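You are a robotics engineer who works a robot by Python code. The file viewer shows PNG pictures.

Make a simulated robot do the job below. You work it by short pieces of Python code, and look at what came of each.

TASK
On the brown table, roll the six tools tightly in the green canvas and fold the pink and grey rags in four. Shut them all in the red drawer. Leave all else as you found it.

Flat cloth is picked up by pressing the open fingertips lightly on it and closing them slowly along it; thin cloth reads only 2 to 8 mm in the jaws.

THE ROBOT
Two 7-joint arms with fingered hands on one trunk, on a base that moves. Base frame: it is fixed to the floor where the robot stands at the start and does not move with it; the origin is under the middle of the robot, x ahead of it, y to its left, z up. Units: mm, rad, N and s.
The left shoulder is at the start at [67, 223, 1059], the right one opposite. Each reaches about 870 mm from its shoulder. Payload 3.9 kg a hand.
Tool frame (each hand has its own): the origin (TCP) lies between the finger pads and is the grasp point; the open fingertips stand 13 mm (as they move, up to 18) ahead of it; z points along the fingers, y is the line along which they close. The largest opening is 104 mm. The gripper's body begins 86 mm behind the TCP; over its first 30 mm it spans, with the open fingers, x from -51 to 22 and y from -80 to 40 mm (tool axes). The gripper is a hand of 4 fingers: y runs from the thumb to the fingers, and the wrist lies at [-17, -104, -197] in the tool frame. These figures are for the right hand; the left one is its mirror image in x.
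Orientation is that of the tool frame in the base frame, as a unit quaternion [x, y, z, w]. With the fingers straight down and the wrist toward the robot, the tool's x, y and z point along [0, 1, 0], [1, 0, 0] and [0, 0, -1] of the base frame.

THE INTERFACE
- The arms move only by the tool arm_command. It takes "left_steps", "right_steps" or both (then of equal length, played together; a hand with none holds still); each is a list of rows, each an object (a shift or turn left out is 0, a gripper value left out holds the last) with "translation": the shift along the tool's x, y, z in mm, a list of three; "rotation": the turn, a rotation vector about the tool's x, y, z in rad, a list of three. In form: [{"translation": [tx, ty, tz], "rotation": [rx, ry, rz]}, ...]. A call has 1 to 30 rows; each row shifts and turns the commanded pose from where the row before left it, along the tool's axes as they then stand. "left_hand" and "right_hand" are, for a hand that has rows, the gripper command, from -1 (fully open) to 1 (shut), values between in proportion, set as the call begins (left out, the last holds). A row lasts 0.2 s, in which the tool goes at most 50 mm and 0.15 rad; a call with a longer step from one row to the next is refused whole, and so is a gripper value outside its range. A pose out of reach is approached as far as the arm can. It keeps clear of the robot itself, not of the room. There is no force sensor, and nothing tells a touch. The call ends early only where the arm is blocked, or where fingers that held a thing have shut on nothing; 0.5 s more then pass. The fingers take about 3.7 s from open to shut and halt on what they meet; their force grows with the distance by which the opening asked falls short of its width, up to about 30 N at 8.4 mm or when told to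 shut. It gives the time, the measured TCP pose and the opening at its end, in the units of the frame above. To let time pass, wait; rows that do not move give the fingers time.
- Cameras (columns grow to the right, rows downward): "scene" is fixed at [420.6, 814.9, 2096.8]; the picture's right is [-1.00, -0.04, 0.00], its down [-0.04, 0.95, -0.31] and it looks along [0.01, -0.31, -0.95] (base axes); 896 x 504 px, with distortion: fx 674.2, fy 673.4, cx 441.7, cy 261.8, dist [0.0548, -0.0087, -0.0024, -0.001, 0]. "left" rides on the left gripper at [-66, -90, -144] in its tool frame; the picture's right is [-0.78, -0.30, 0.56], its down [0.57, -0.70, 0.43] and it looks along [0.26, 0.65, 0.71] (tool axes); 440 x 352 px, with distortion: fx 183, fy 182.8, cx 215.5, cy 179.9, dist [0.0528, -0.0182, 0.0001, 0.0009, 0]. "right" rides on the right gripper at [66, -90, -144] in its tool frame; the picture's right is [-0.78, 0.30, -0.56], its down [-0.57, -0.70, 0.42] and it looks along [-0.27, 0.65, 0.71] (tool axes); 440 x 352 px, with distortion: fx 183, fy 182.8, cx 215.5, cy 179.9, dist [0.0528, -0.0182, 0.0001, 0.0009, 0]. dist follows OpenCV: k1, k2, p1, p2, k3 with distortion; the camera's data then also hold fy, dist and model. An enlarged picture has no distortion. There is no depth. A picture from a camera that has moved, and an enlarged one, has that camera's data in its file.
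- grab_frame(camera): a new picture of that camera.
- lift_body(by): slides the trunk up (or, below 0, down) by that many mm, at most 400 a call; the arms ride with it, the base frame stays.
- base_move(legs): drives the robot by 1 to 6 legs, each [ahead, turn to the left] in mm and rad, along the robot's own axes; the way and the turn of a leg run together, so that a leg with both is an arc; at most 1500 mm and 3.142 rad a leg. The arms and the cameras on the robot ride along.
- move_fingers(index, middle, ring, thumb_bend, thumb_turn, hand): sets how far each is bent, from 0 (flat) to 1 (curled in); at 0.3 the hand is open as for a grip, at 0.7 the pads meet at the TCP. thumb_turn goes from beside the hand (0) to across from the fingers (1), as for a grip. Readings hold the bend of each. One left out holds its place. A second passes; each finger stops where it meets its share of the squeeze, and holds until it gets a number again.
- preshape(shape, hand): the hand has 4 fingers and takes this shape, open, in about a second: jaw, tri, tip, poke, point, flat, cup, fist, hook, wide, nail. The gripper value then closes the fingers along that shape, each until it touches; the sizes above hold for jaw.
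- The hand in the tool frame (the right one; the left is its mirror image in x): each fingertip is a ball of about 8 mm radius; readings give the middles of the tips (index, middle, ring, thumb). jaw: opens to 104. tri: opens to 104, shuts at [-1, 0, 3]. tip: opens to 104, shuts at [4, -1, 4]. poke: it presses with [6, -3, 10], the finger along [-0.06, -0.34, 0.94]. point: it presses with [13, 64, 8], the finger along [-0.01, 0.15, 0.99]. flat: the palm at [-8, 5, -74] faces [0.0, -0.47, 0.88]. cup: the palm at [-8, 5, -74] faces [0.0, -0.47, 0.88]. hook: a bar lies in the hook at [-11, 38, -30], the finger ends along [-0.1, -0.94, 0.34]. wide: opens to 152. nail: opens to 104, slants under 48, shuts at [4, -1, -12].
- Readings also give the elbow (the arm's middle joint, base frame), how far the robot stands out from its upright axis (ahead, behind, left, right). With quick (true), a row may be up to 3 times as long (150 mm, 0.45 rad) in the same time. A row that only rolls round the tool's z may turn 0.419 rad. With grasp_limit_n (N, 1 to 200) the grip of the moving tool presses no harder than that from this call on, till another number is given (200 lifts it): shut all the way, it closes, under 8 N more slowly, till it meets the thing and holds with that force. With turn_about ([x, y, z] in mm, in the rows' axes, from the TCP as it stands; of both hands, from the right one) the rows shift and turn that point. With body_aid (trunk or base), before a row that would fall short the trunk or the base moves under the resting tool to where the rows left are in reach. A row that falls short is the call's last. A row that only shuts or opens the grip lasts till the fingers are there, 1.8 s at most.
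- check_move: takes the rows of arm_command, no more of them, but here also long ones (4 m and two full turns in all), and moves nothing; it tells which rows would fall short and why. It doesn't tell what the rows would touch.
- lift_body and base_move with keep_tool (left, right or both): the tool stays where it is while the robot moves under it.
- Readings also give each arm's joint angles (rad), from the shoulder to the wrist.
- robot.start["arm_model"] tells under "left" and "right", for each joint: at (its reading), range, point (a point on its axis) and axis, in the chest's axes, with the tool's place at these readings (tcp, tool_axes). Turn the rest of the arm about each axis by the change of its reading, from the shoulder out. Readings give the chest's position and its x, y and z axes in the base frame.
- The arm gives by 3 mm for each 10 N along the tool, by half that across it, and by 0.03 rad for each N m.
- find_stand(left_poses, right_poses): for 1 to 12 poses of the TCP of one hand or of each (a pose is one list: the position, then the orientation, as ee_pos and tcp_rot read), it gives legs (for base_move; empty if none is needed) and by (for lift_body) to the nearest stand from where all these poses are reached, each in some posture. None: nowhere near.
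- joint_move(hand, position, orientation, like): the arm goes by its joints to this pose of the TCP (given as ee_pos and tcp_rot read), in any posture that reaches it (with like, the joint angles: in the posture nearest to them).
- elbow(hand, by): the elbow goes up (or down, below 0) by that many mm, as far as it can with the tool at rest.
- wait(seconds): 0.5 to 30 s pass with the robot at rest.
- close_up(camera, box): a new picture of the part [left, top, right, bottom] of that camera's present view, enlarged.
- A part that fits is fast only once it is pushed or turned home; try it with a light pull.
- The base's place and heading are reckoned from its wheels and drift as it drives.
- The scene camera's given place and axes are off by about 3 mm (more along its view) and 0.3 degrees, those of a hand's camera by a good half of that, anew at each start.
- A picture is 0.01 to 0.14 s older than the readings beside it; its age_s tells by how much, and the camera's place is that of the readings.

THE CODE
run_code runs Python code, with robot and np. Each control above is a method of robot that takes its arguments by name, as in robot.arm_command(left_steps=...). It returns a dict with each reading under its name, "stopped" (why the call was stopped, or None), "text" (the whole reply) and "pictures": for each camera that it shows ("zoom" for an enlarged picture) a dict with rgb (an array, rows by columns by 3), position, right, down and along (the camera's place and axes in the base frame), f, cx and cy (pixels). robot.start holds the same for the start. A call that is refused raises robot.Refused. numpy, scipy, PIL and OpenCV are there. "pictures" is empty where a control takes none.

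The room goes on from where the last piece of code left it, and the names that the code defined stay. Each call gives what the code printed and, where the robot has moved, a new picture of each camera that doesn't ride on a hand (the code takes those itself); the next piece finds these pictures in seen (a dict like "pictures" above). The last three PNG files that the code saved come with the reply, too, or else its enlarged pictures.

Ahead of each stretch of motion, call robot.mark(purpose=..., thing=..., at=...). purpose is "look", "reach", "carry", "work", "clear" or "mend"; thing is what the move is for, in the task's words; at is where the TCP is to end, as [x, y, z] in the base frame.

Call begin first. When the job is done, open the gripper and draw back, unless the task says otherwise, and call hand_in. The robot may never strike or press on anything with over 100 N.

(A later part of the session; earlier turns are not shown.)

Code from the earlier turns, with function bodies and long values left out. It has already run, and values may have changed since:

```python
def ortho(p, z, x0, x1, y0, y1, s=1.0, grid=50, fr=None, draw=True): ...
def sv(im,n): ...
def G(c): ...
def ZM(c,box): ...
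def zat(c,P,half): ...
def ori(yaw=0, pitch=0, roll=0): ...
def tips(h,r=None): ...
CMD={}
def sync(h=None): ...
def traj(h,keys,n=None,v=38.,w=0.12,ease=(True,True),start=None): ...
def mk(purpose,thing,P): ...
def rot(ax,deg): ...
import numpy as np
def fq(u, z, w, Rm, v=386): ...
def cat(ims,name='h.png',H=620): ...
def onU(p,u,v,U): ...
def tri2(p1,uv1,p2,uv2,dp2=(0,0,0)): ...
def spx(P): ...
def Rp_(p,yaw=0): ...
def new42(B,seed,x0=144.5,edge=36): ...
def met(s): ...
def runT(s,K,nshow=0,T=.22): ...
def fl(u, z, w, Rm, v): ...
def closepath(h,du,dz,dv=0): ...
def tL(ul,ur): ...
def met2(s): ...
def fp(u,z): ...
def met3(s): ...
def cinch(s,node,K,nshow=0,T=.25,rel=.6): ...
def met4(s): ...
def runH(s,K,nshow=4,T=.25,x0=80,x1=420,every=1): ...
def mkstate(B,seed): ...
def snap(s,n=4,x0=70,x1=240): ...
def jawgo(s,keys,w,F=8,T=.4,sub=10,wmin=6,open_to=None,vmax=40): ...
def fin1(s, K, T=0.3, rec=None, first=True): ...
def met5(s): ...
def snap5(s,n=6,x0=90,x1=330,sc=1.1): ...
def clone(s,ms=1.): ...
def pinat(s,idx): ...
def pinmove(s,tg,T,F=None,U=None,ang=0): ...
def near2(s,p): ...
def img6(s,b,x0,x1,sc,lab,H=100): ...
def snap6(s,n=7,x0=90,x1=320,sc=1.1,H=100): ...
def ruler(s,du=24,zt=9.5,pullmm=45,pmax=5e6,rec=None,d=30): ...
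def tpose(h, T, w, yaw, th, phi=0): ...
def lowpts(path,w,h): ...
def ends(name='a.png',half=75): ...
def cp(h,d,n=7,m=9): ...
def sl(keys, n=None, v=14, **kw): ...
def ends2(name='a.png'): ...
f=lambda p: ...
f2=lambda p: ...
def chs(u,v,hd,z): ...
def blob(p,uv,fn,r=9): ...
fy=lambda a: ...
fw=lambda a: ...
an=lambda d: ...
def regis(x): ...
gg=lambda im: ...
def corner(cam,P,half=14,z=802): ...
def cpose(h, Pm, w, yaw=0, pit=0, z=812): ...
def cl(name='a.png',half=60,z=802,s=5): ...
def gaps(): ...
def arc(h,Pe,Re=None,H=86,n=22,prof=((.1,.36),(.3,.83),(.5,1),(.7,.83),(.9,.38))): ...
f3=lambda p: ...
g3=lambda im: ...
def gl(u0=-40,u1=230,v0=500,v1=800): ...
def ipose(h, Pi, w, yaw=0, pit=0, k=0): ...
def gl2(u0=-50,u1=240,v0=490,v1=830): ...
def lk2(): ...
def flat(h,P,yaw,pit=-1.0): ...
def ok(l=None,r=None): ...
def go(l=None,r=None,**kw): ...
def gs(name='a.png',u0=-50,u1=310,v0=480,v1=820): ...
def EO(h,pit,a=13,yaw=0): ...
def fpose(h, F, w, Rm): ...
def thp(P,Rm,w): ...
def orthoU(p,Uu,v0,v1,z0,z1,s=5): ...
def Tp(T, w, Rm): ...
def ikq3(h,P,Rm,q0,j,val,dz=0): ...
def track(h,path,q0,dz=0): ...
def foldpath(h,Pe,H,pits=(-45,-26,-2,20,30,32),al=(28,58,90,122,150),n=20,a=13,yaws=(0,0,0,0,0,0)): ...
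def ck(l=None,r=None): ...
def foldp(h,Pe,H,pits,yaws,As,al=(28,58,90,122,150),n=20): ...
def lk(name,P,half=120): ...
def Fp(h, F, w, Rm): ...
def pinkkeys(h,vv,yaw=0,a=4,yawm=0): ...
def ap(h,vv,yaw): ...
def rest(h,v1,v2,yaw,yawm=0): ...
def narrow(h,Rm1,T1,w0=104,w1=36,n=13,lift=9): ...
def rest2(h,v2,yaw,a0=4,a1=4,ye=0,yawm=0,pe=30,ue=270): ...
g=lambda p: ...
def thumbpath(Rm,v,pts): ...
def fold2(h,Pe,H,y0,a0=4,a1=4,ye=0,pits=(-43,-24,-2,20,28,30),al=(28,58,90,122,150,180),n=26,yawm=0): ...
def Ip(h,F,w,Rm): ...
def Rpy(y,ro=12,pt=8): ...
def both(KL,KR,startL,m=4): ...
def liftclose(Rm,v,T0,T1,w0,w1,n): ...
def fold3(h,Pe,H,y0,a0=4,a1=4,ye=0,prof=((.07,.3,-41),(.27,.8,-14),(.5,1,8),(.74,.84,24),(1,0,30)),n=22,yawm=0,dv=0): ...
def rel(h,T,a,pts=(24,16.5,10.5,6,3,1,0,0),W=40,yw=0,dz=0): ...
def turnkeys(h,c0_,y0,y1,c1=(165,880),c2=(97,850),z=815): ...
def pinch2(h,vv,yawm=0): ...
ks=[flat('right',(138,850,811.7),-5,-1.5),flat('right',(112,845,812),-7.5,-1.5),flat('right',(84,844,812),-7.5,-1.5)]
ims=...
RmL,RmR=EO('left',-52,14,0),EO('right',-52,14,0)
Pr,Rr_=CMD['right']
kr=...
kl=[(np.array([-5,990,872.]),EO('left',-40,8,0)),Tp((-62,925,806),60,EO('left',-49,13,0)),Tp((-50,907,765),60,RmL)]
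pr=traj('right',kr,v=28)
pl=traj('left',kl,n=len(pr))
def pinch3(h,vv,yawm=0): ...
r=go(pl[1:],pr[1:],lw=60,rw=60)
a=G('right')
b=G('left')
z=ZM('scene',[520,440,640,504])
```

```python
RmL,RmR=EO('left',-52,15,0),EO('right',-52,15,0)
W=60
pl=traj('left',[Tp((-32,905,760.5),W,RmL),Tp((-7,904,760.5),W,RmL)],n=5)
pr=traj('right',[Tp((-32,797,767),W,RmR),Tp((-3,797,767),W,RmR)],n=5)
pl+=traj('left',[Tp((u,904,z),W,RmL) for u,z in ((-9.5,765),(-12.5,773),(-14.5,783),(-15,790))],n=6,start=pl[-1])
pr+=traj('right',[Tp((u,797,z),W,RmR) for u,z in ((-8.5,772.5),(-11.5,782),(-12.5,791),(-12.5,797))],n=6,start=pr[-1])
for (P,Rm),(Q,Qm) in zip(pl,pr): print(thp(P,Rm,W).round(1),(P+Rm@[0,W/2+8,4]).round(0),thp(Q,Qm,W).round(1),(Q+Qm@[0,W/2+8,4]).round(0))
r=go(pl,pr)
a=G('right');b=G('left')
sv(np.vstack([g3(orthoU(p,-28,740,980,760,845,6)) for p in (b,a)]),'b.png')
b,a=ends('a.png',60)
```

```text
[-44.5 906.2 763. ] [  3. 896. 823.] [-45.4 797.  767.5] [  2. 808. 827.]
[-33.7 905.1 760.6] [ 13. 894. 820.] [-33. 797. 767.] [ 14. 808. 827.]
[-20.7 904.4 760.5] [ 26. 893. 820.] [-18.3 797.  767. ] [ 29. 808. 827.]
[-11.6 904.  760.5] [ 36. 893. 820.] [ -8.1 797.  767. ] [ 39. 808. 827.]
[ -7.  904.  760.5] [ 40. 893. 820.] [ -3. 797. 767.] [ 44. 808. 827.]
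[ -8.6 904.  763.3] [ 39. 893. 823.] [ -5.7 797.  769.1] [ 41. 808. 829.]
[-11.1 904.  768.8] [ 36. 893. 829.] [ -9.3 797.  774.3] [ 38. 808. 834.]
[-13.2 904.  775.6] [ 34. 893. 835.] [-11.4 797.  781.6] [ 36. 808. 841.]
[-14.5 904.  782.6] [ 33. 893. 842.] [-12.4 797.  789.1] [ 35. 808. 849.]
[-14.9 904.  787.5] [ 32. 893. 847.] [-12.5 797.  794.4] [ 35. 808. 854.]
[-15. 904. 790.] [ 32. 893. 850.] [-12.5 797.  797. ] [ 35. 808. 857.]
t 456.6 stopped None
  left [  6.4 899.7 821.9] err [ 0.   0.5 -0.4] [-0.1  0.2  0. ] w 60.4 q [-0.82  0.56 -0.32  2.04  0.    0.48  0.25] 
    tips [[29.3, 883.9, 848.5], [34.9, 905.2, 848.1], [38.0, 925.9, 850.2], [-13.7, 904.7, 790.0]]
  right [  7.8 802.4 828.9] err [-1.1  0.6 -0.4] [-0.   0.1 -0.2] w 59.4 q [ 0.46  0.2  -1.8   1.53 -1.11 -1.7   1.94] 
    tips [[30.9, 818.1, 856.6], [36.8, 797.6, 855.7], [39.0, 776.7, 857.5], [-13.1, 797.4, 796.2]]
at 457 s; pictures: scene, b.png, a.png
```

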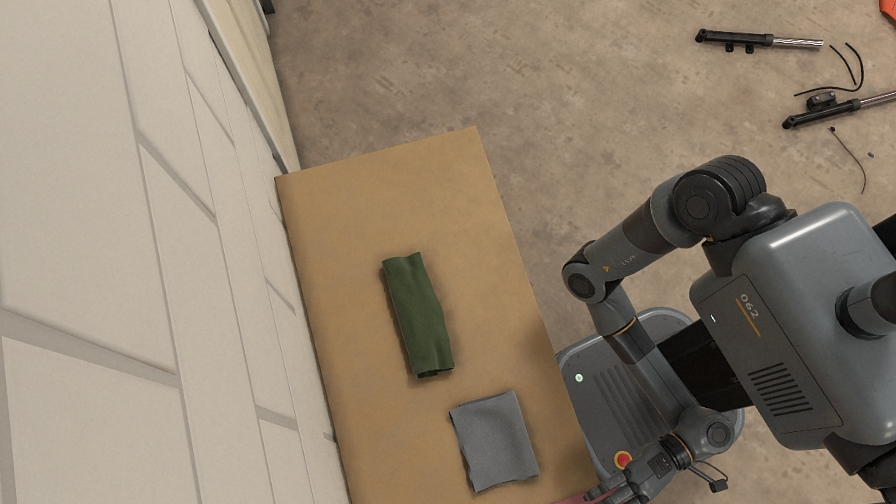

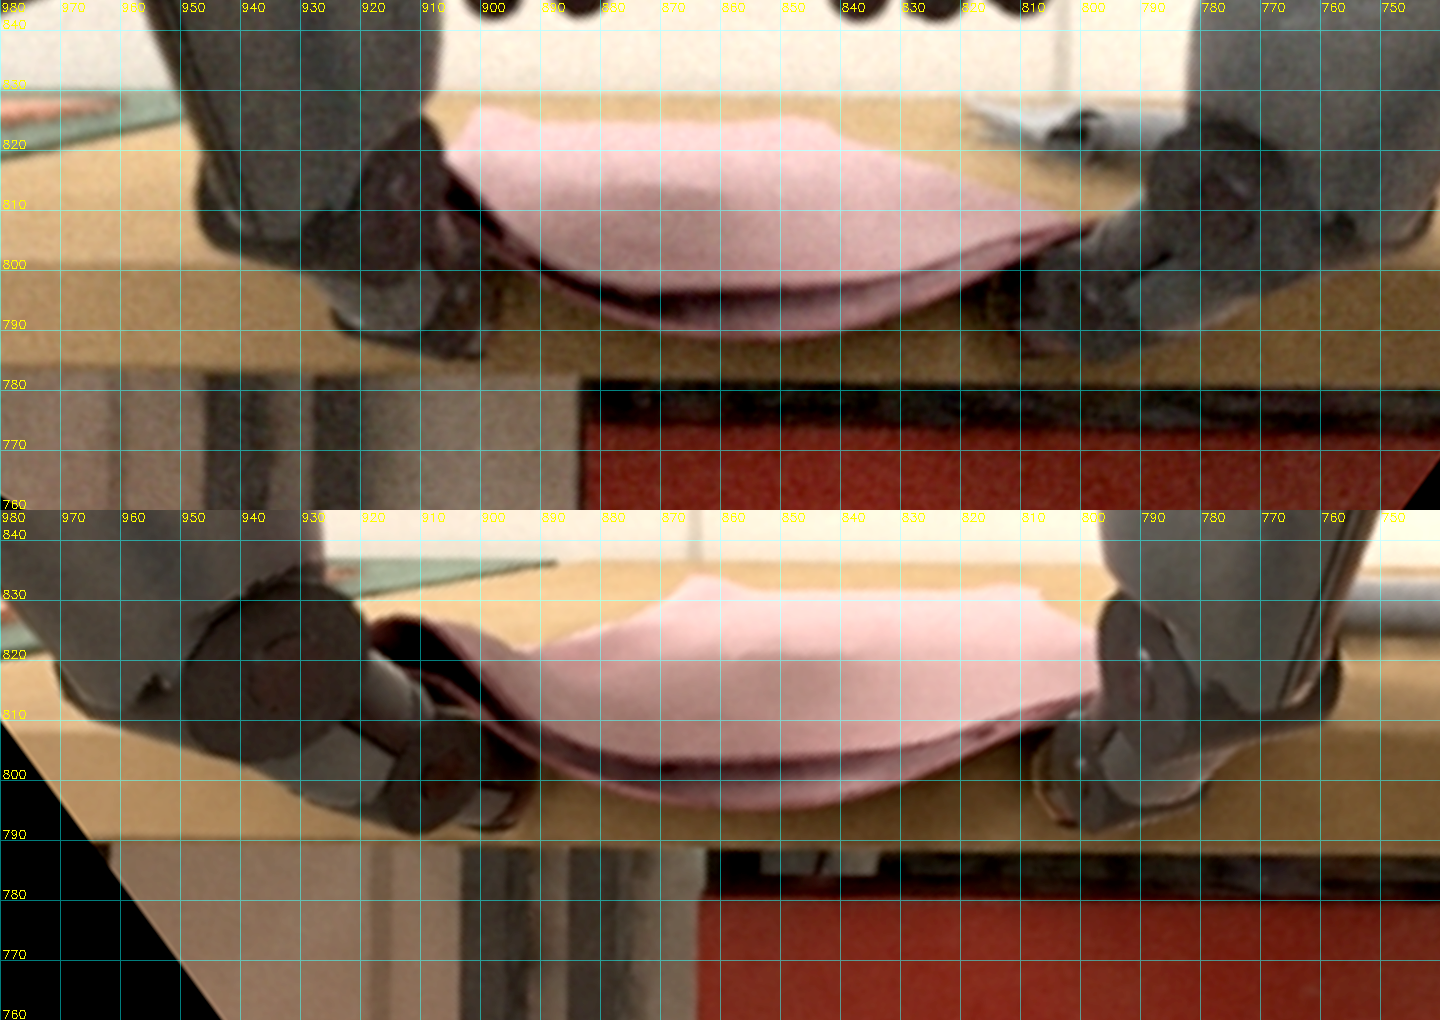

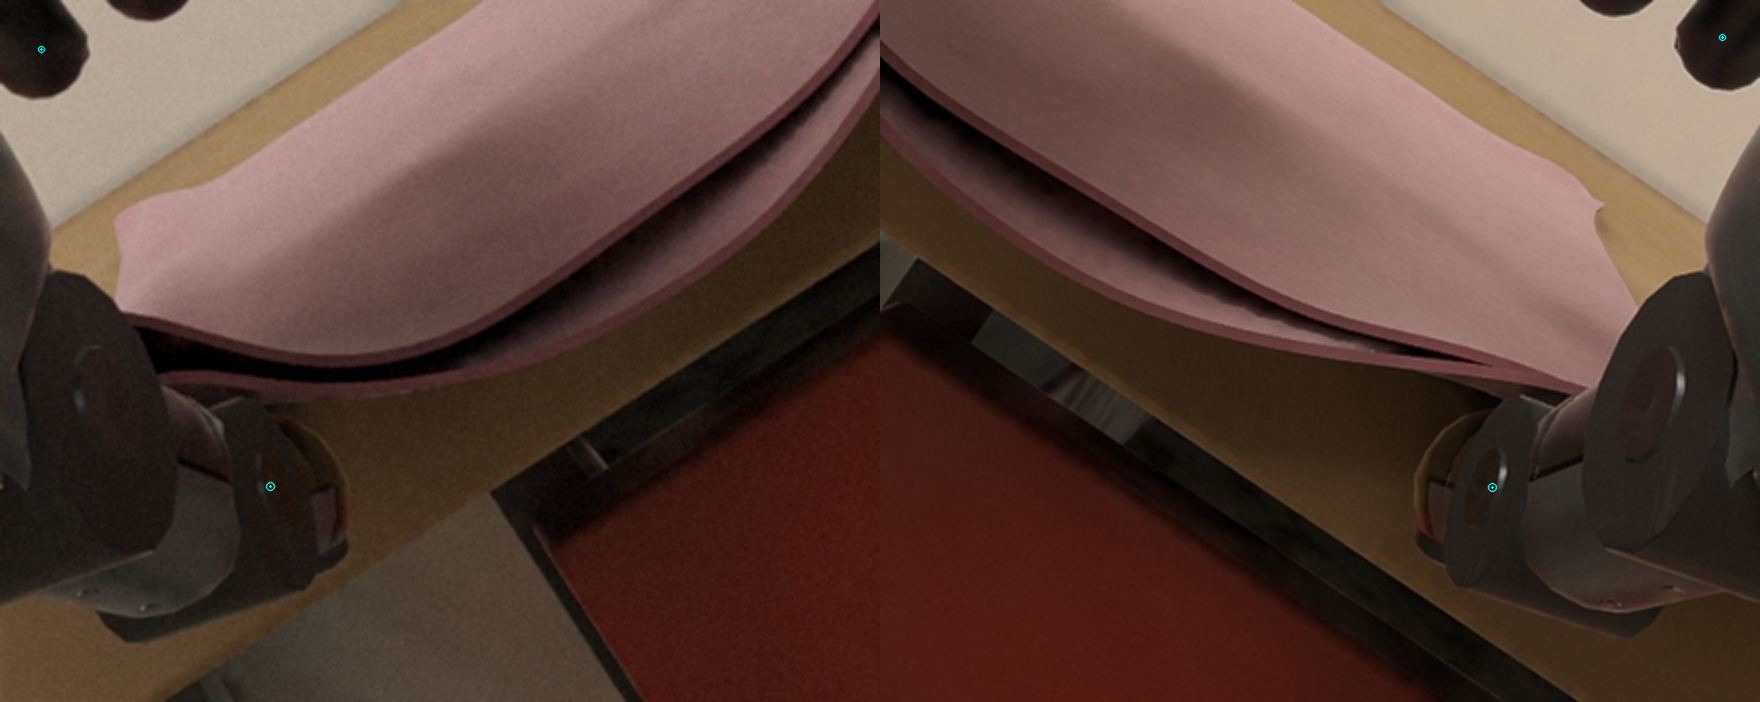

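```python
def closeon(Rm,T0,T1,w0,n):
    out=[]
    for i in range(n):
        s=min(1,(i+1)/(n*.5));w=max(0,w0-5.7*(i+1));out.append(Tp(np.array(T0)+(np.array(T1)-T0)*s,w,Rm))
    return out
pl=closeon(RmL,(-15,904,790),(-15,904,796),60,13);pr=closeon(RmR,(-12.5,797,797),(-12,797,804),60,13)
r=go(pl,pr,lw=0,rw=0,grasp_limit_n=12)
if r and r['stopped']: sync()
gaps()
a=G('right');b=G('left')
sv(np.vstack([g3(orthoU(p,-28,740,980,770,845,6)) for p in (b,a)]),'b.png')
b,a=ends('a.png',55)
```

```text
t 459.5 stopped None
  left [-11.2 903.9 804.8] err [0.3 0.6 0.2] [-0.1  0.1  0.1] w 0.0 q [-0.84  0.57 -0.32  1.98  0.    0.56  0.24] 
    tips [[-8.5, 896.0, 805.2], [-2.6, 912.9, 804.7], [-3.0, 931.9, 804.3], [-14.9, 904.3, 793.9]]
  right [-10.2 798.2 812.5] err [-1.7  0.5 -0.1] [ 0.1 -0.1 -0.2] w 0.0 q [ 0.38  0.19 -1.79  1.48 -1.18 -1.68  1.96] 
    tips [[-5.1, 807.3, 813.2], [-1.0, 790.2, 812.4], [-1.7, 770.4, 810.9], [-14.2, 797.2, 801.3]]
left [15.4 18.6 31.9]
right [18.1 18.6 31.1]
at 460 s; pictures: scene, b.png, a.png
```

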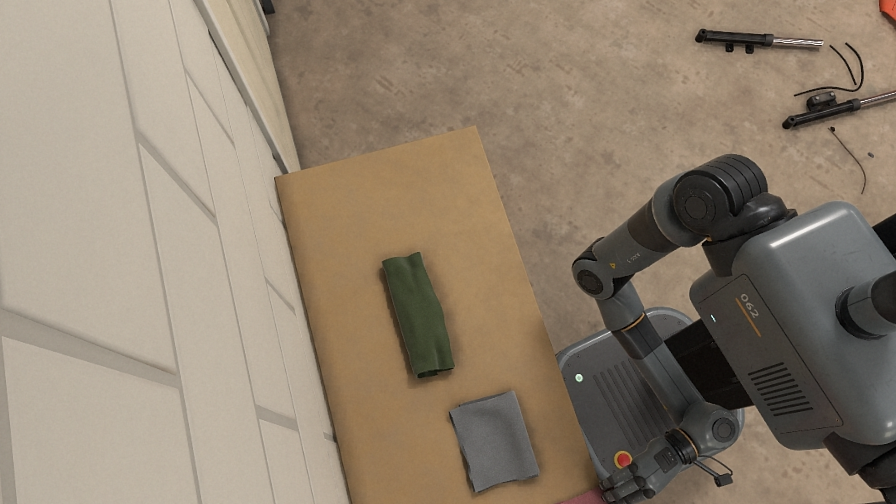

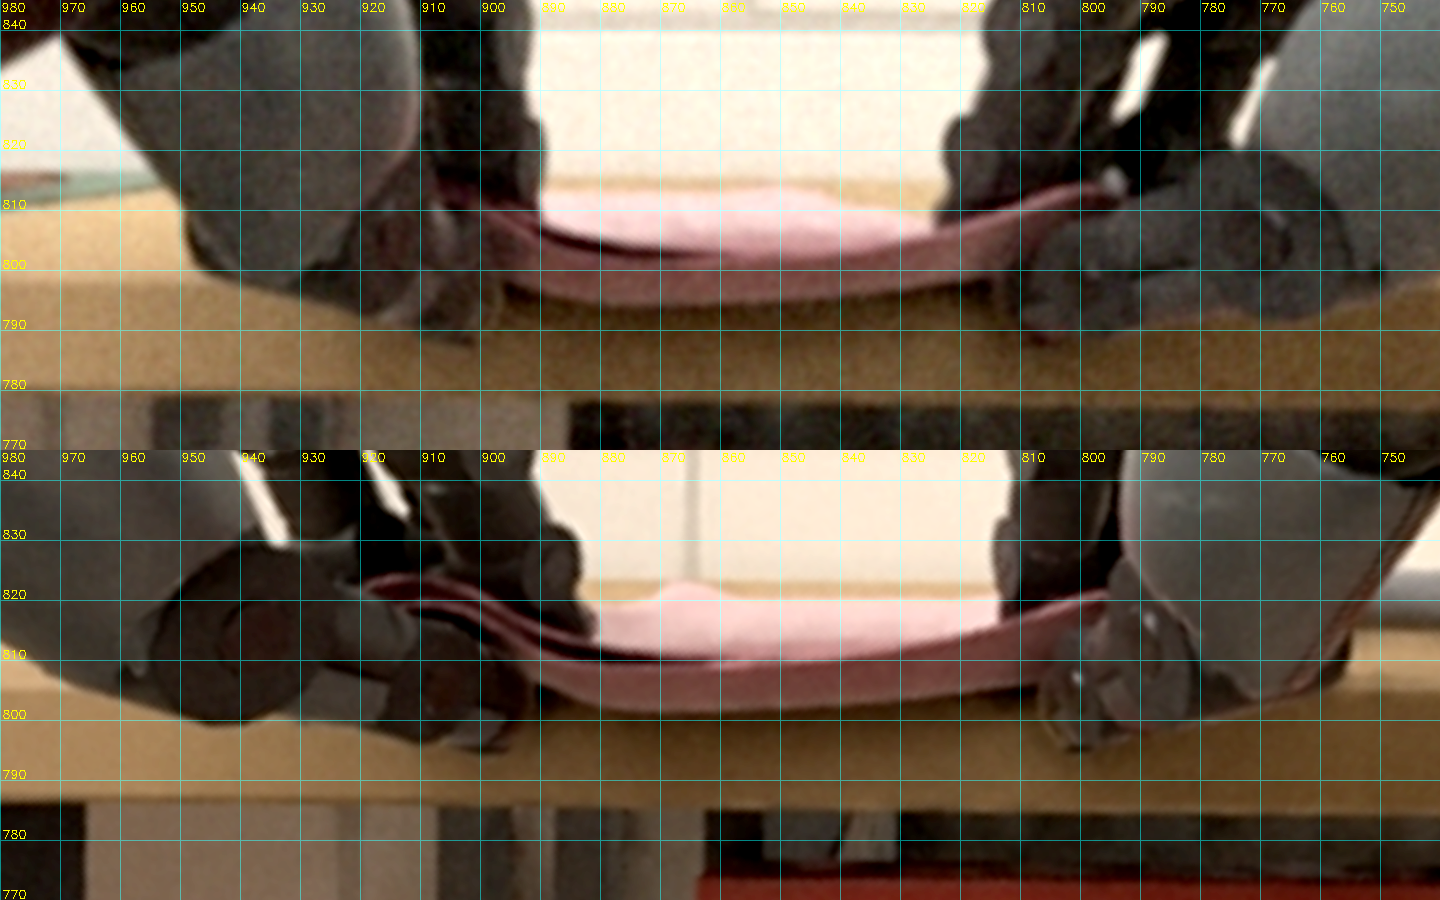

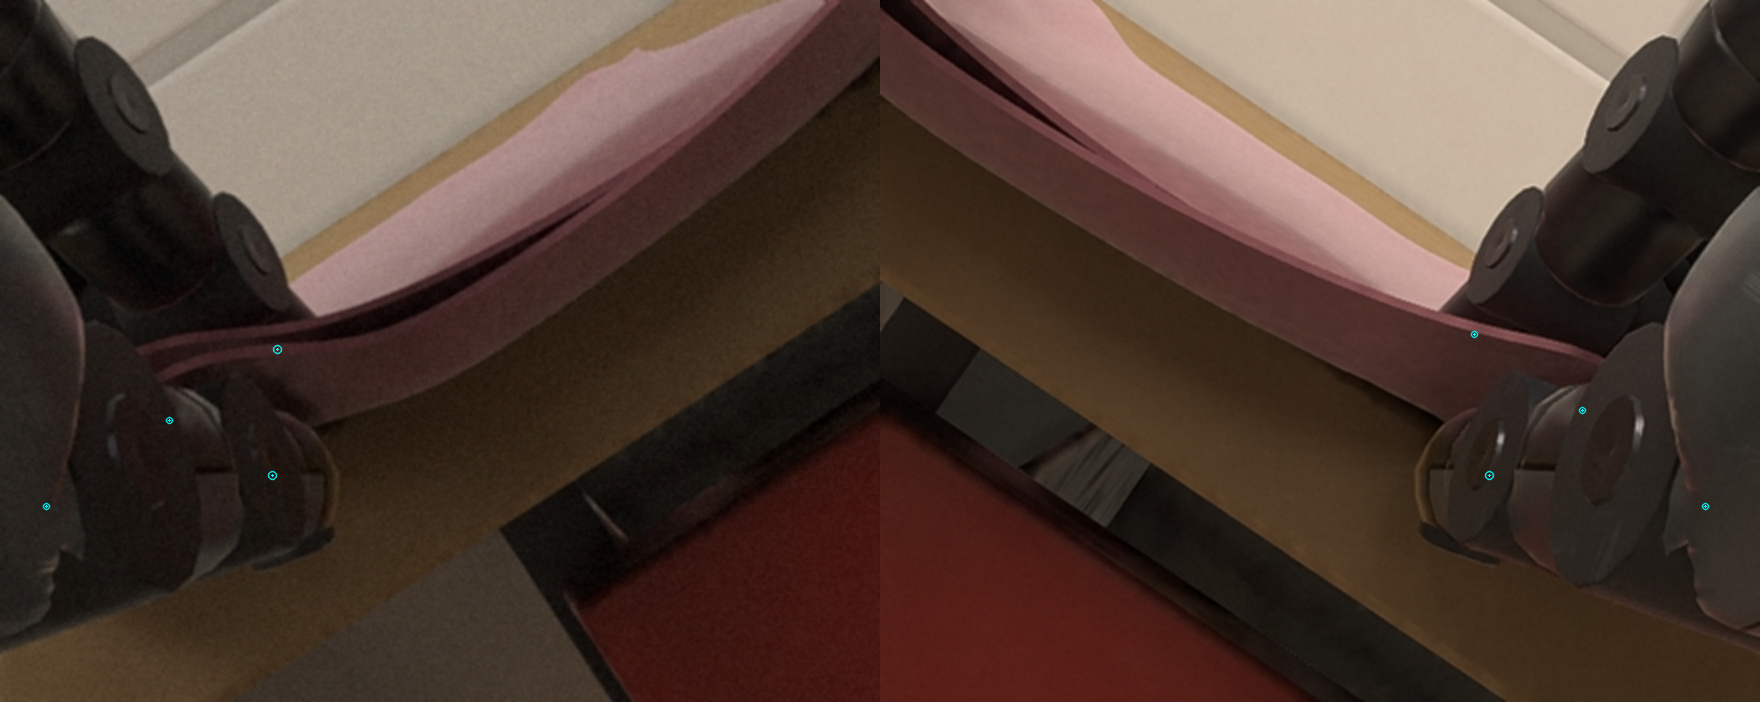

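```python
prof=((.06,.33,-42),(.25,.82,-16),(.5,1,6),(.76,.84,23),(1,0,30))
pl=fold3('left',(187,916,833),84,0,a0=15,a1=15,prof=prof,n=18);pr=fold3('right',(180,807,836),82,0,a0=15,a1=15,prof=prof,n=18)
print(ck(pl,pr))
mk('work','pink rag',pr[-1][0])
r=go(pl,pr)
gaps()
a=G('right');b=G('left')
sv(np.hstack([g3(ortho(b,803,60,280,720,1000,3,grid=20)),g3(ortho(a,804,60,280,720,1000,3,grid=20))]),'b.png')
cat([f(b),f(a)],'a.png',H=700)
```

```text
OK
t 463.8 stopped None
  left [187.2 916.2 832.3] err [ 0.2  0.2 -0.7] [-0.1  0.1 -0.2] w 0.0 q [ 0.64  0.94 -0.77  1.65  1.28 -1.29  0.49] 
    tips [[188.5, 908.2, 828.6], [188.5, 925.3, 824.5], [188.0, 944.2, 824.0], [176.3, 918.0, 833.3]]
  right [178.2 807.7 835.2] err [-1.8  0.7 -0.8] [-0.1 -0.3  0.2] w 0.0 q [ 0.73  0.21 -0.9   1.51  0.67 -1.46  1.25] 
    tips [[178.6, 815.4, 832.6], [178.8, 799.7, 825.9], [177.9, 779.9, 826.5], [166.5, 806.6, 837.5]]
left [16.4 16.8 30.1]
right [15.8 18.3 31.1]
at 464 s; pictures: scene, b.png, a.png
```

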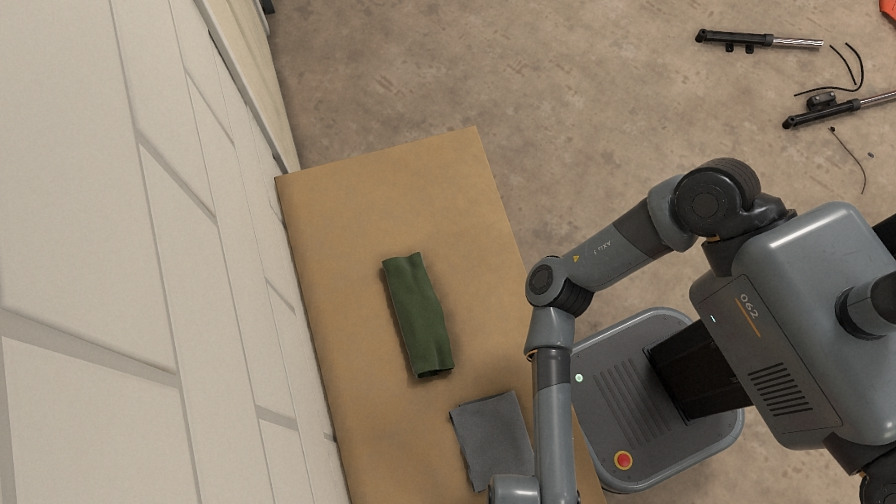

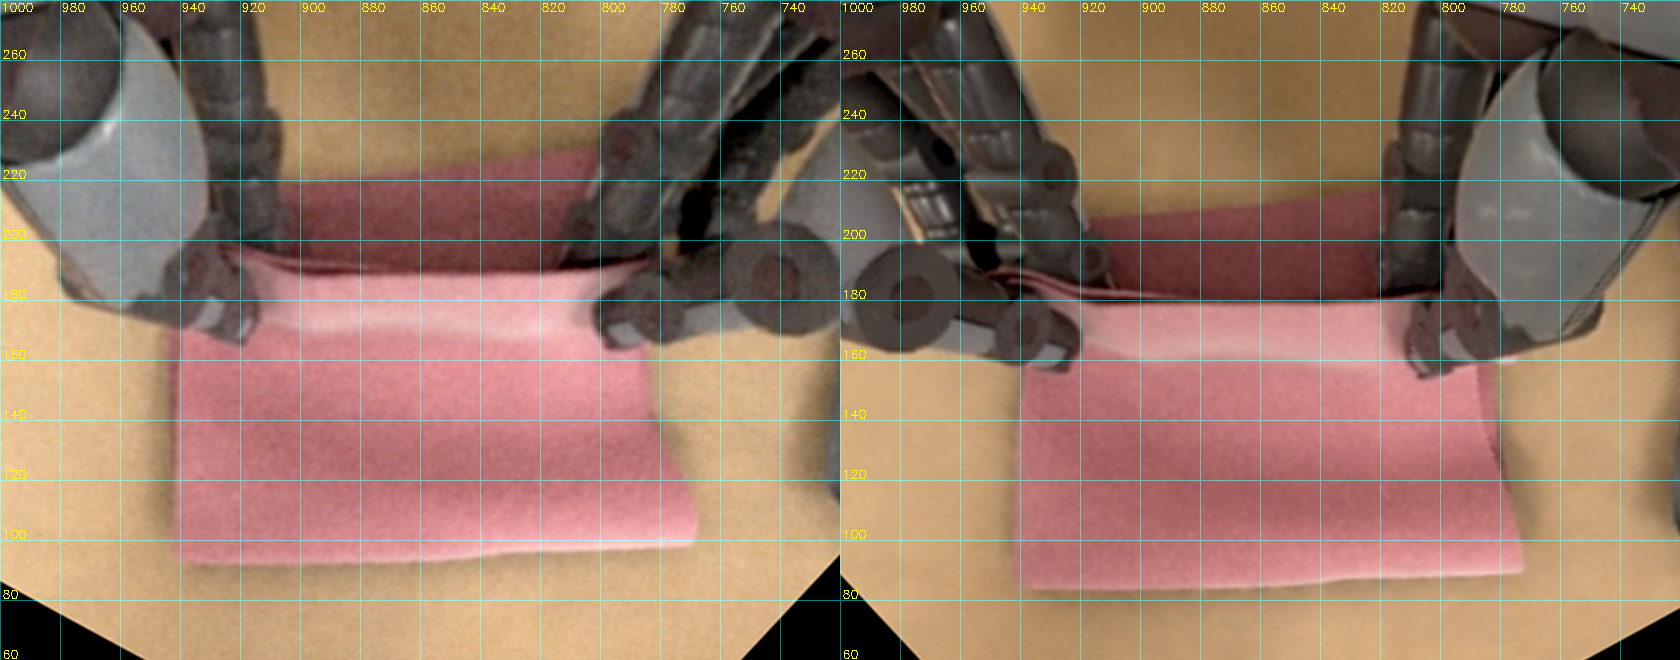

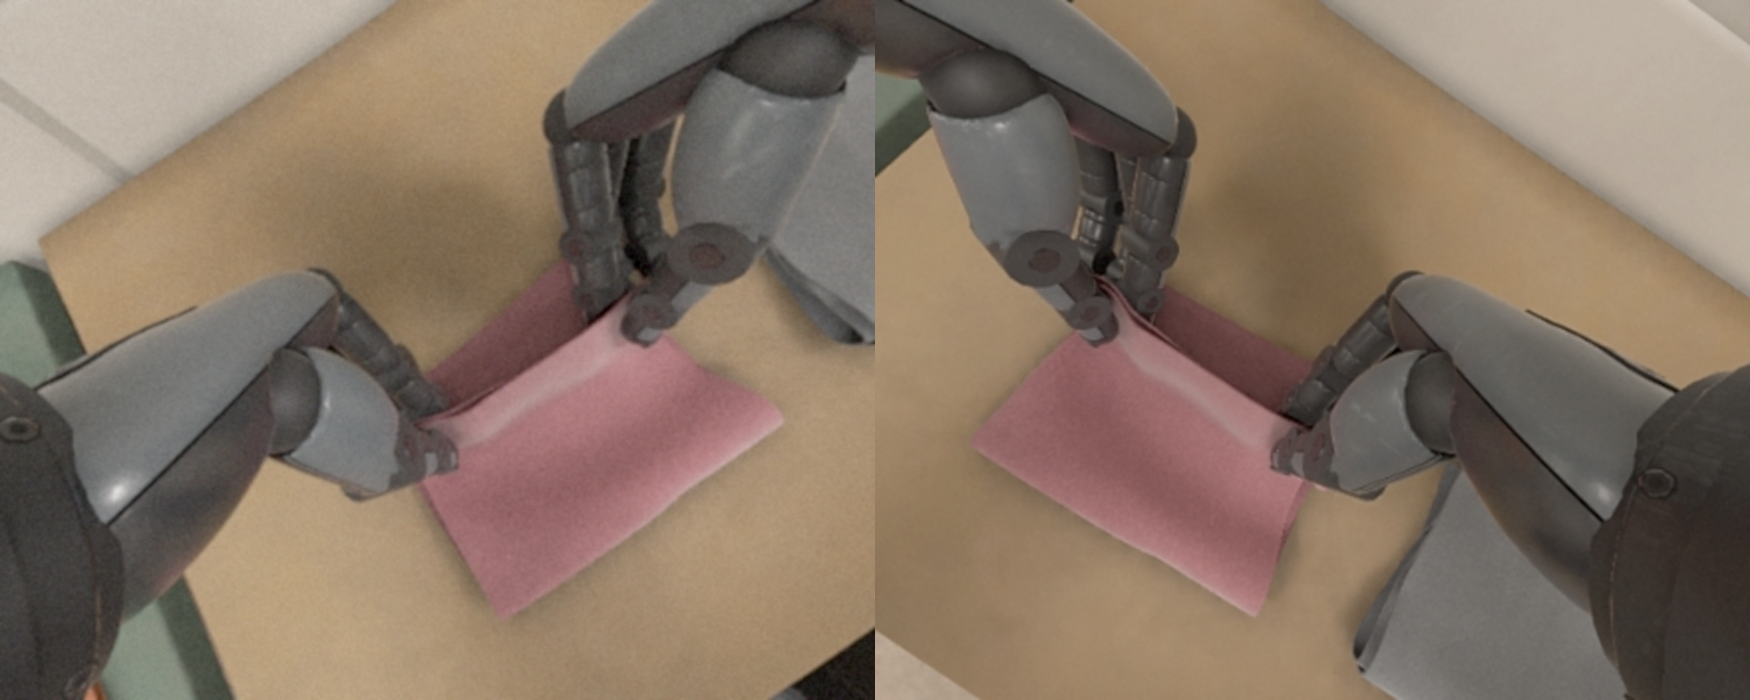

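```python
pl=traj('left',[(CMD['left'][0]+[3,-1,-5],None)],n=3);pr=traj('right',[(CMD['right'][0]+[9,-1,-6],None)],n=3)
r=go(pl,pr,quiet=True)
TL,TR=tips('left')[3],tips('right')[3]
def rel2(h,T,zc,a=15,yw=0,W=46):
    ks=[];pts=(23,15,7.5,1,-4,-6,-7,-7,-7);zs=(0,.05,.25,.5,.85,1,1,1,1)
    for i,(pt,zz) in enumerate(zip(pts,zs)):
        t=min(1,(i+1)/6);w=min(W,5.6*(i+1));Rm=EO(h,pt,a-3*t,yw*t)
        Tt=np.array([T[0]+3*t,T[1],T[2]+(zc-T[2])*zz+(1.5 if i<2 else 0)])
        ks.append((Tt-Rm@np.array([0,-w/2-6-3*t,2.5]),Rm))
    return ks
pl,pr=rel2('left',TL,815.5,yw=-14),rel2('right',TR,813,yw=14)
for (P,Rm),(Q,Qm),i in zip(pl,pr,range(9)):
    w=min(46,5.6*(i+1));print((P+Rm@[11,w/2+8,4]).round(0),(P+Rm@[32,w/2+8,0]).round(0),(Q+Qm@[-11,w/2+8,4]).round(0),(Q+Qm@[-32,w/2+8,0]).round(0),(P+Rm@[-66,-90,-144]-Q-Qm@[66,-90,-144]).round(0))
print(ck(pl,pr))
```

```text
[198. 924. 818.] [202. 945. 816.] [194. 799. 821.] [198. 778. 820.] [ 4. 69. -3.]
[206. 922. 819.] [211. 943. 818.] [202. 801. 822.] [207. 780. 821.] [ 4. 70. -3.]
[214. 920. 817.] [219. 941. 817.] [210. 804. 819.] [215. 783. 819.] [ 4. 74. -2.]
[221. 917. 818.] [227. 937. 818.] [217. 807. 818.] [223. 786. 818.] [ 4. 80. -0.]
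[227. 913. 818.] [234. 934. 818.] [223. 810. 816.] [230. 790. 816.] [ 4. 87.  2.]
[233. 910. 818.] [241. 930. 818.] [229. 814. 815.] [237. 794. 816.] [ 4. 91.  3.]
[239. 908. 820.] [246. 928. 820.] [235. 816. 817.] [242. 795. 818.] [ 4. 91.  2.]
[244. 906. 820.] [251. 926. 821.] [240. 817. 818.] [247. 797. 818.] [ 4. 89.  2.]
[245. 905. 821.] [252. 926. 821.] [241. 818. 818.] [248. 798. 819.] [ 4. 88.  2.]
OK
at 465 s; pictures: scene
```

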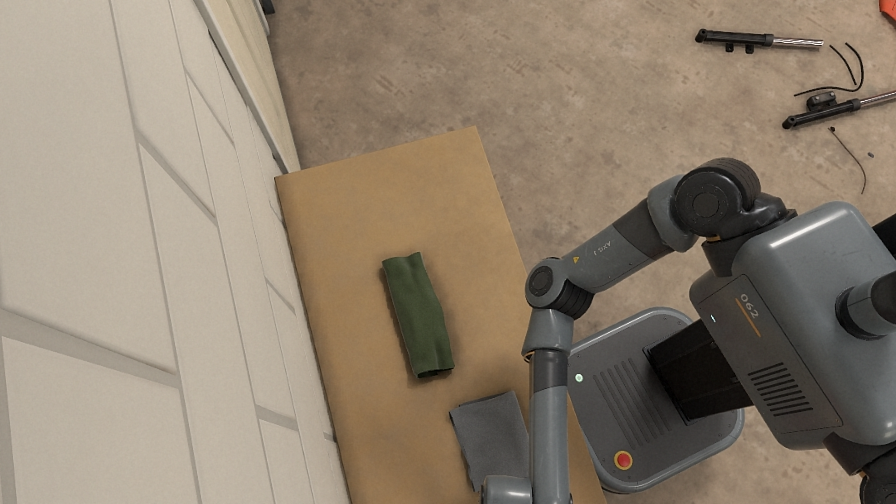

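```python
pl=[(P+[0,0,d],Rm) for (P,Rm),d in zip(pl,(4,4,6,5,3,1,0,0,0))];pr=[(P+[0,0,d],Rm) for (P,Rm),d in zip(pr,(1,1,2,2,2,1,0,0,0))]
r=go(pl,pr,lw=46,rw=46)
if r and r['stopped']: sync()
a=G('right');b=G('left')
sv(np.hstack([g3(ortho(b,808,60,280,720,1000,3,grid=20)),g3(ortho(a,808,60,280,720,1000,3,grid=20))]),'b.png')
cat([f(b),f(a)],'a.png',H=700)
```

```text
t 467.2 stopped None
  left [211.4 907.5 822. ] err [-0.4  0.7 -0.1] [ 0.  -0.1 -0. ] w 45.5 q [ 0.31  1.03 -0.7   1.88  0.96 -0.64  0.26] 
    tips [[236.5, 887.1, 824.0], [244.3, 906.3, 820.0], [252.0, 926.7, 821.1], [181.6, 918.2, 814.6]]
  right [205.1 817.2 820.7] err [-2.6  0.7  1.1] [0.  0.1 0.3] w 46.5 q [ 0.65  0.33 -1.18  1.61  0.04 -1.07  1.3 ] 
    tips [[230.1, 837.9, 822.9], [237.0, 818.2, 818.8], [245.7, 799.1, 819.7], [174.2, 806.3, 813.7]]
at 467 s; pictures: scene, b.png, a.png
```

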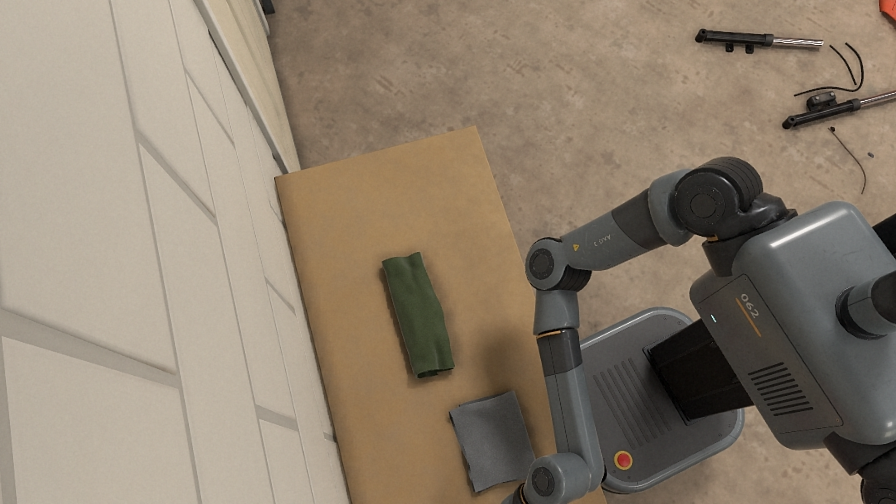

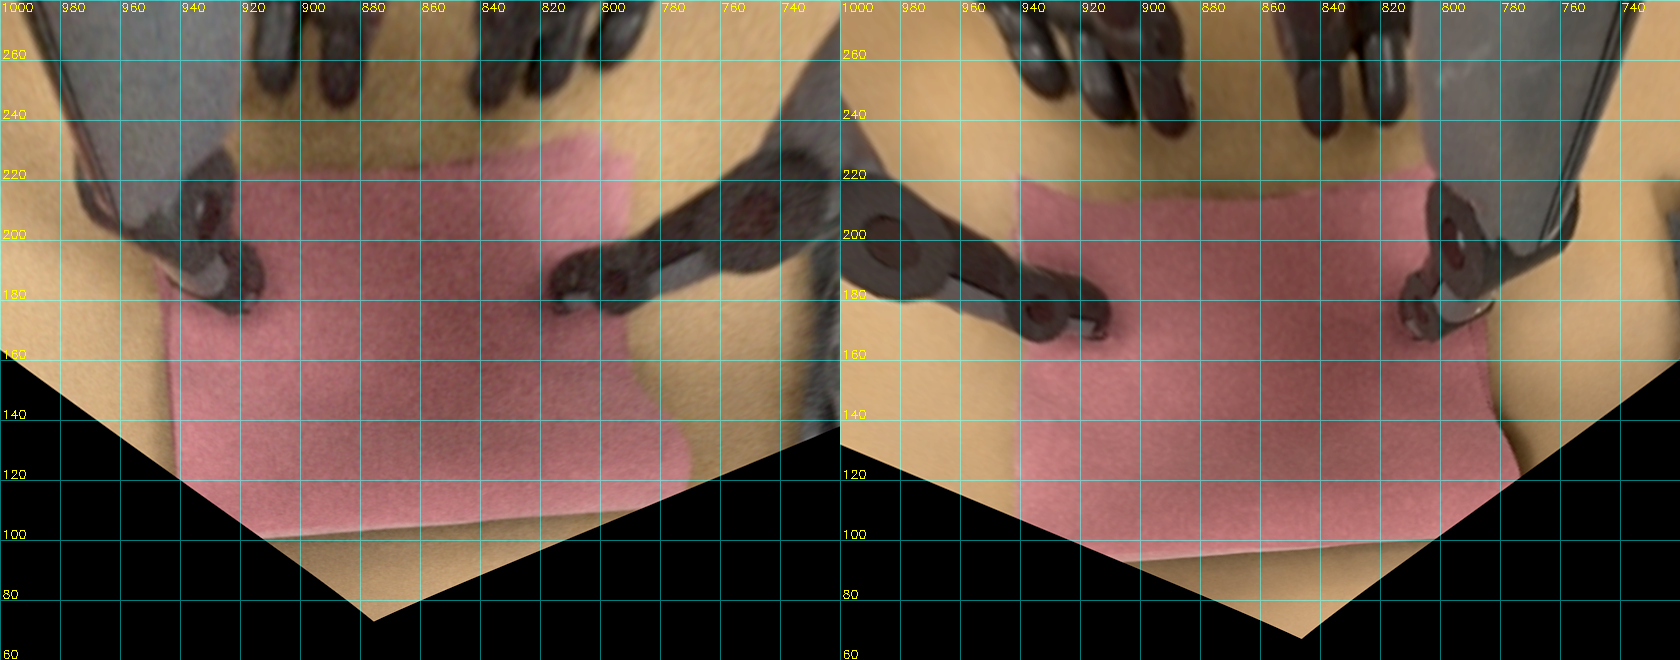

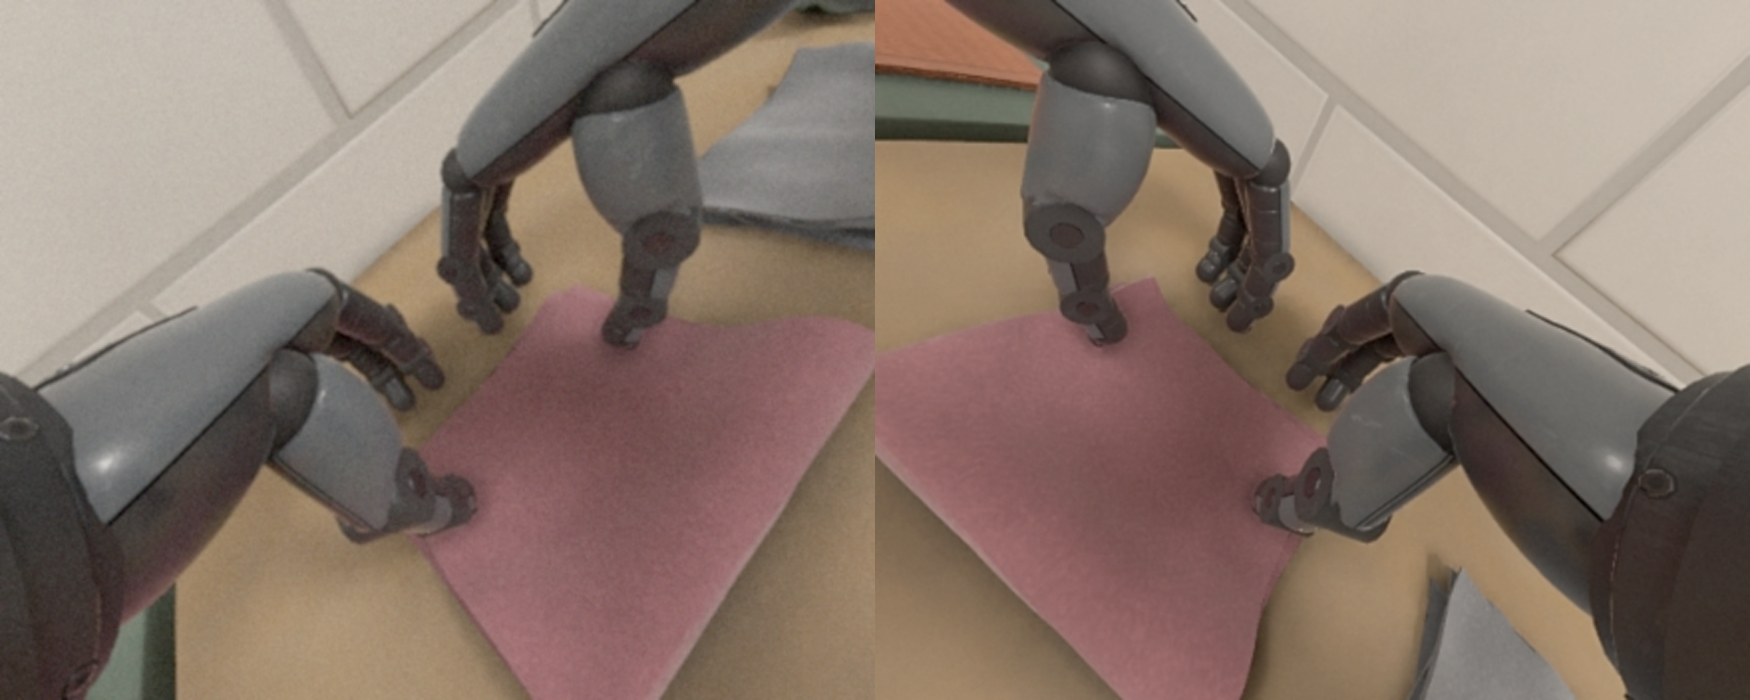

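```python
Pr,Rr_=CMD['right'];Pl,Rl_=CMD['left']
def HO(pit,yaw): return rot('z',yaw)@rot('y',pit)@ori(0,0,0)
def hpath(yaw,pit=-68):
    return [(Pr+[-2,-4,28],Rr_),(np.array([130,730,895.]),HO(-42,22)),(np.array([0,600,890.]),HO(-60,yaw)),(np.array([-85,505,815.]),HO(pit+3,yaw)),(np.array([-85,462,715.]),HO(pit,yaw))]
pl=traj('left',[(Pl+[-2,4,28],Rl_),(Pl+[-30,15,70],None)],n=5)
for yaw in (15,20,25,30,35):
  for pit in (-70,-55):
    ks=hpath(yaw,pit);pr=traj('right',ks,v=42)
    res=[]
    for ue in (-220,-250,-280):
        res.append(ck(pl,pr+[(np.array([3,500,685.]),HO(pit,yaw)),(np.array([-100,500,685.]),HO(pit,yaw)),(np.array([ue,500,685.]),HO(pit,yaw))])[10:62] or 'OK')
    print(yaw,pit,len(pr),res)
```

```text
15 -70 19 ["(row 22: the arm would meet the robot's body; short ", "(row 22: the arm would meet the robot's body; short ", "(row 22: the arm would meet the robot's body; short "]
15 -55 19 ["(row 22: the arm would meet the robot's body; short ", "(row 22: the arm would meet the robot's body; short ", "(row 22: the arm would meet the robot's body; short "]
20 -70 19 ["(row 22: the arm would meet the robot's body; short ", "(row 22: the arm would meet the robot's body; short ", "(row 22: the arm would meet the robot's body; short "]
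20 -55 19 ["(row 22: the arm would meet the robot's body; short ", "(row 22: the arm would meet the robot's body; short ", "(row 22: the arm would meet the robot's body; short "]
25 -70 19 ['OK', 'OK', "(row 22: the arm would meet the robot's body; short "]
25 -55 19 ['OK', 'OK', "(row 22: the arm would meet the robot's body; short "]
30 -70 19 ['OK', 'OK', 'OK']
30 -55 19 ['OK', 'OK', 'OK']
35 -70 19 ['OK', 'OK', 'OK']
35 -55 19 ['OK', 'OK', 'OK']
at 467 s; pictures: scene
```

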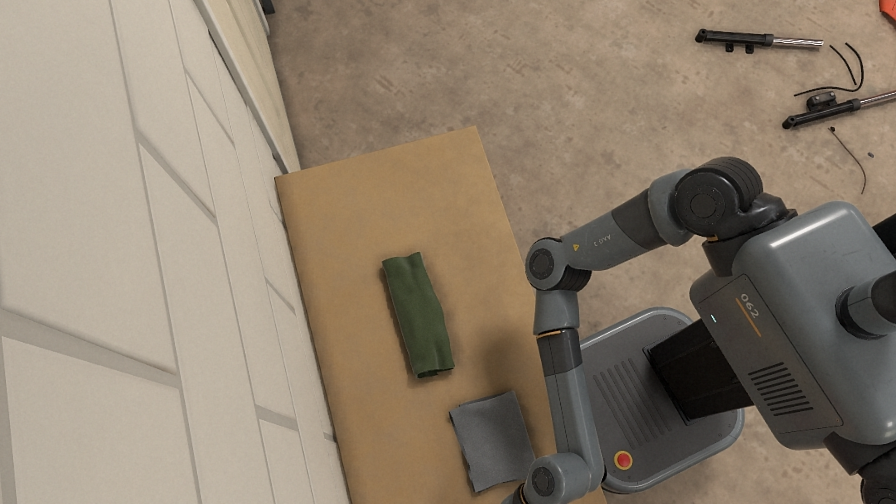

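```python
ks=hpath(26,-66);ks[3]=(np.array([-80,520,820.]),HO(-63,26));ks[4]=(np.array([-75,472,712.]),HO(-66,26))
pr=traj('right',ks,v=42)
for P,Rm in pr: print(P.round(0),thp(P,Rm,46).round(0))
mk('reach','red drawer',pr[-1][0])
n1=len(pr)-4
r=go(pl,pr[:n1])
H1=G('right');H1z=zat('right',(10,550,685),150);LP=G('left')
r=go(None,pr[n1:])
H2=G('right');H2z=zat('right',(10,550,685),150)
print(H1['position'],H2['position'])
cat([f(H1z),f(H2z)],'a.png',H=700)
sv(np.vstack([g3(orthoU(p,40,400,720,620,780,4)) for p in (H1z,H2z)]),'b.png')
sv(g3(ortho(LP,808,60,280,720,1000,3,grid=20)),'c.png')
```

```text
[207. 815. 837.] [177. 804. 831.]
[198. 802. 864.] [169. 792. 856.]
[187. 789. 877.] [159. 779. 865.]
[176. 777. 884.] [149. 768. 869.]
[163. 765. 890.] [138. 756. 872.]
[149. 750. 893.] [126. 741. 873.]
[130. 730. 895.] [110. 722. 872.]
[102. 701. 895.] [ 84. 694. 869.]
[ 74. 673. 894.] [ 58. 666. 867.]
[ 46. 645. 893.] [ 31. 638. 865.]
[ 17. 617. 891.] [  4. 611. 863.]
[-11. 589. 888.] [-24. 584. 859.]
[-40. 566. 873.] [-52. 560. 844.]
[-65. 544. 851.] [-77. 539. 822.]
[-80. 522. 822.] [-91. 516. 793.]
[-80. 501. 788.] [-90. 496. 758.]
[-78. 485. 752.] [-89. 480. 722.]
[-76. 476. 725.] [-86. 471. 695.]
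[-75. 472. 712.] [-85. 467. 682.]
t 470.7 stopped None
  left [181.8 921.7 892.2] err [ 0.  -0.2  0.1] [-0.  -0.2  0.1] w 45.5 q [ 0.24  1.23 -0.56  2.09  1.06 -0.68  0.32] 
    tips [[207.0, 901.3, 894.3], [214.7, 920.5, 890.3], [222.4, 940.9, 891.3], [152.1, 932.2, 884.7]]
  right [-81.6 521.8 822.9] err [-1.7  0.1  0.6] [0.2 0.  0.3] w 45.9 q [ 0.04  1.1  -1.71  1.83 -1.92 -1.62  2.41] 
    tips [[-70.8, 538.4, 848.7], [-61.4, 519.4, 847.5], [-55.0, 499.7, 850.6], [-92.3, 516.8, 792.9]]
t 471.9 stopped None
  right [-76.7 472.  712.4] err [-1.7  0.   0.4] [ 0.  -0.1  0.3] w 45.9 q [-0.01  0.86 -1.66  1.25 -1.92 -1.76  2.74] 
    tips [[-67.2, 488.0, 739.1], [-57.7, 469.0, 737.9], [-51.5, 449.3, 741.0], [-85.8, 467.6, 681.8]]
[-262.27  505.91  808.5 ] [-256.78  456.75  688.3 ]
at 472 s; pictures: scene, a.png, b.png, c.png
```

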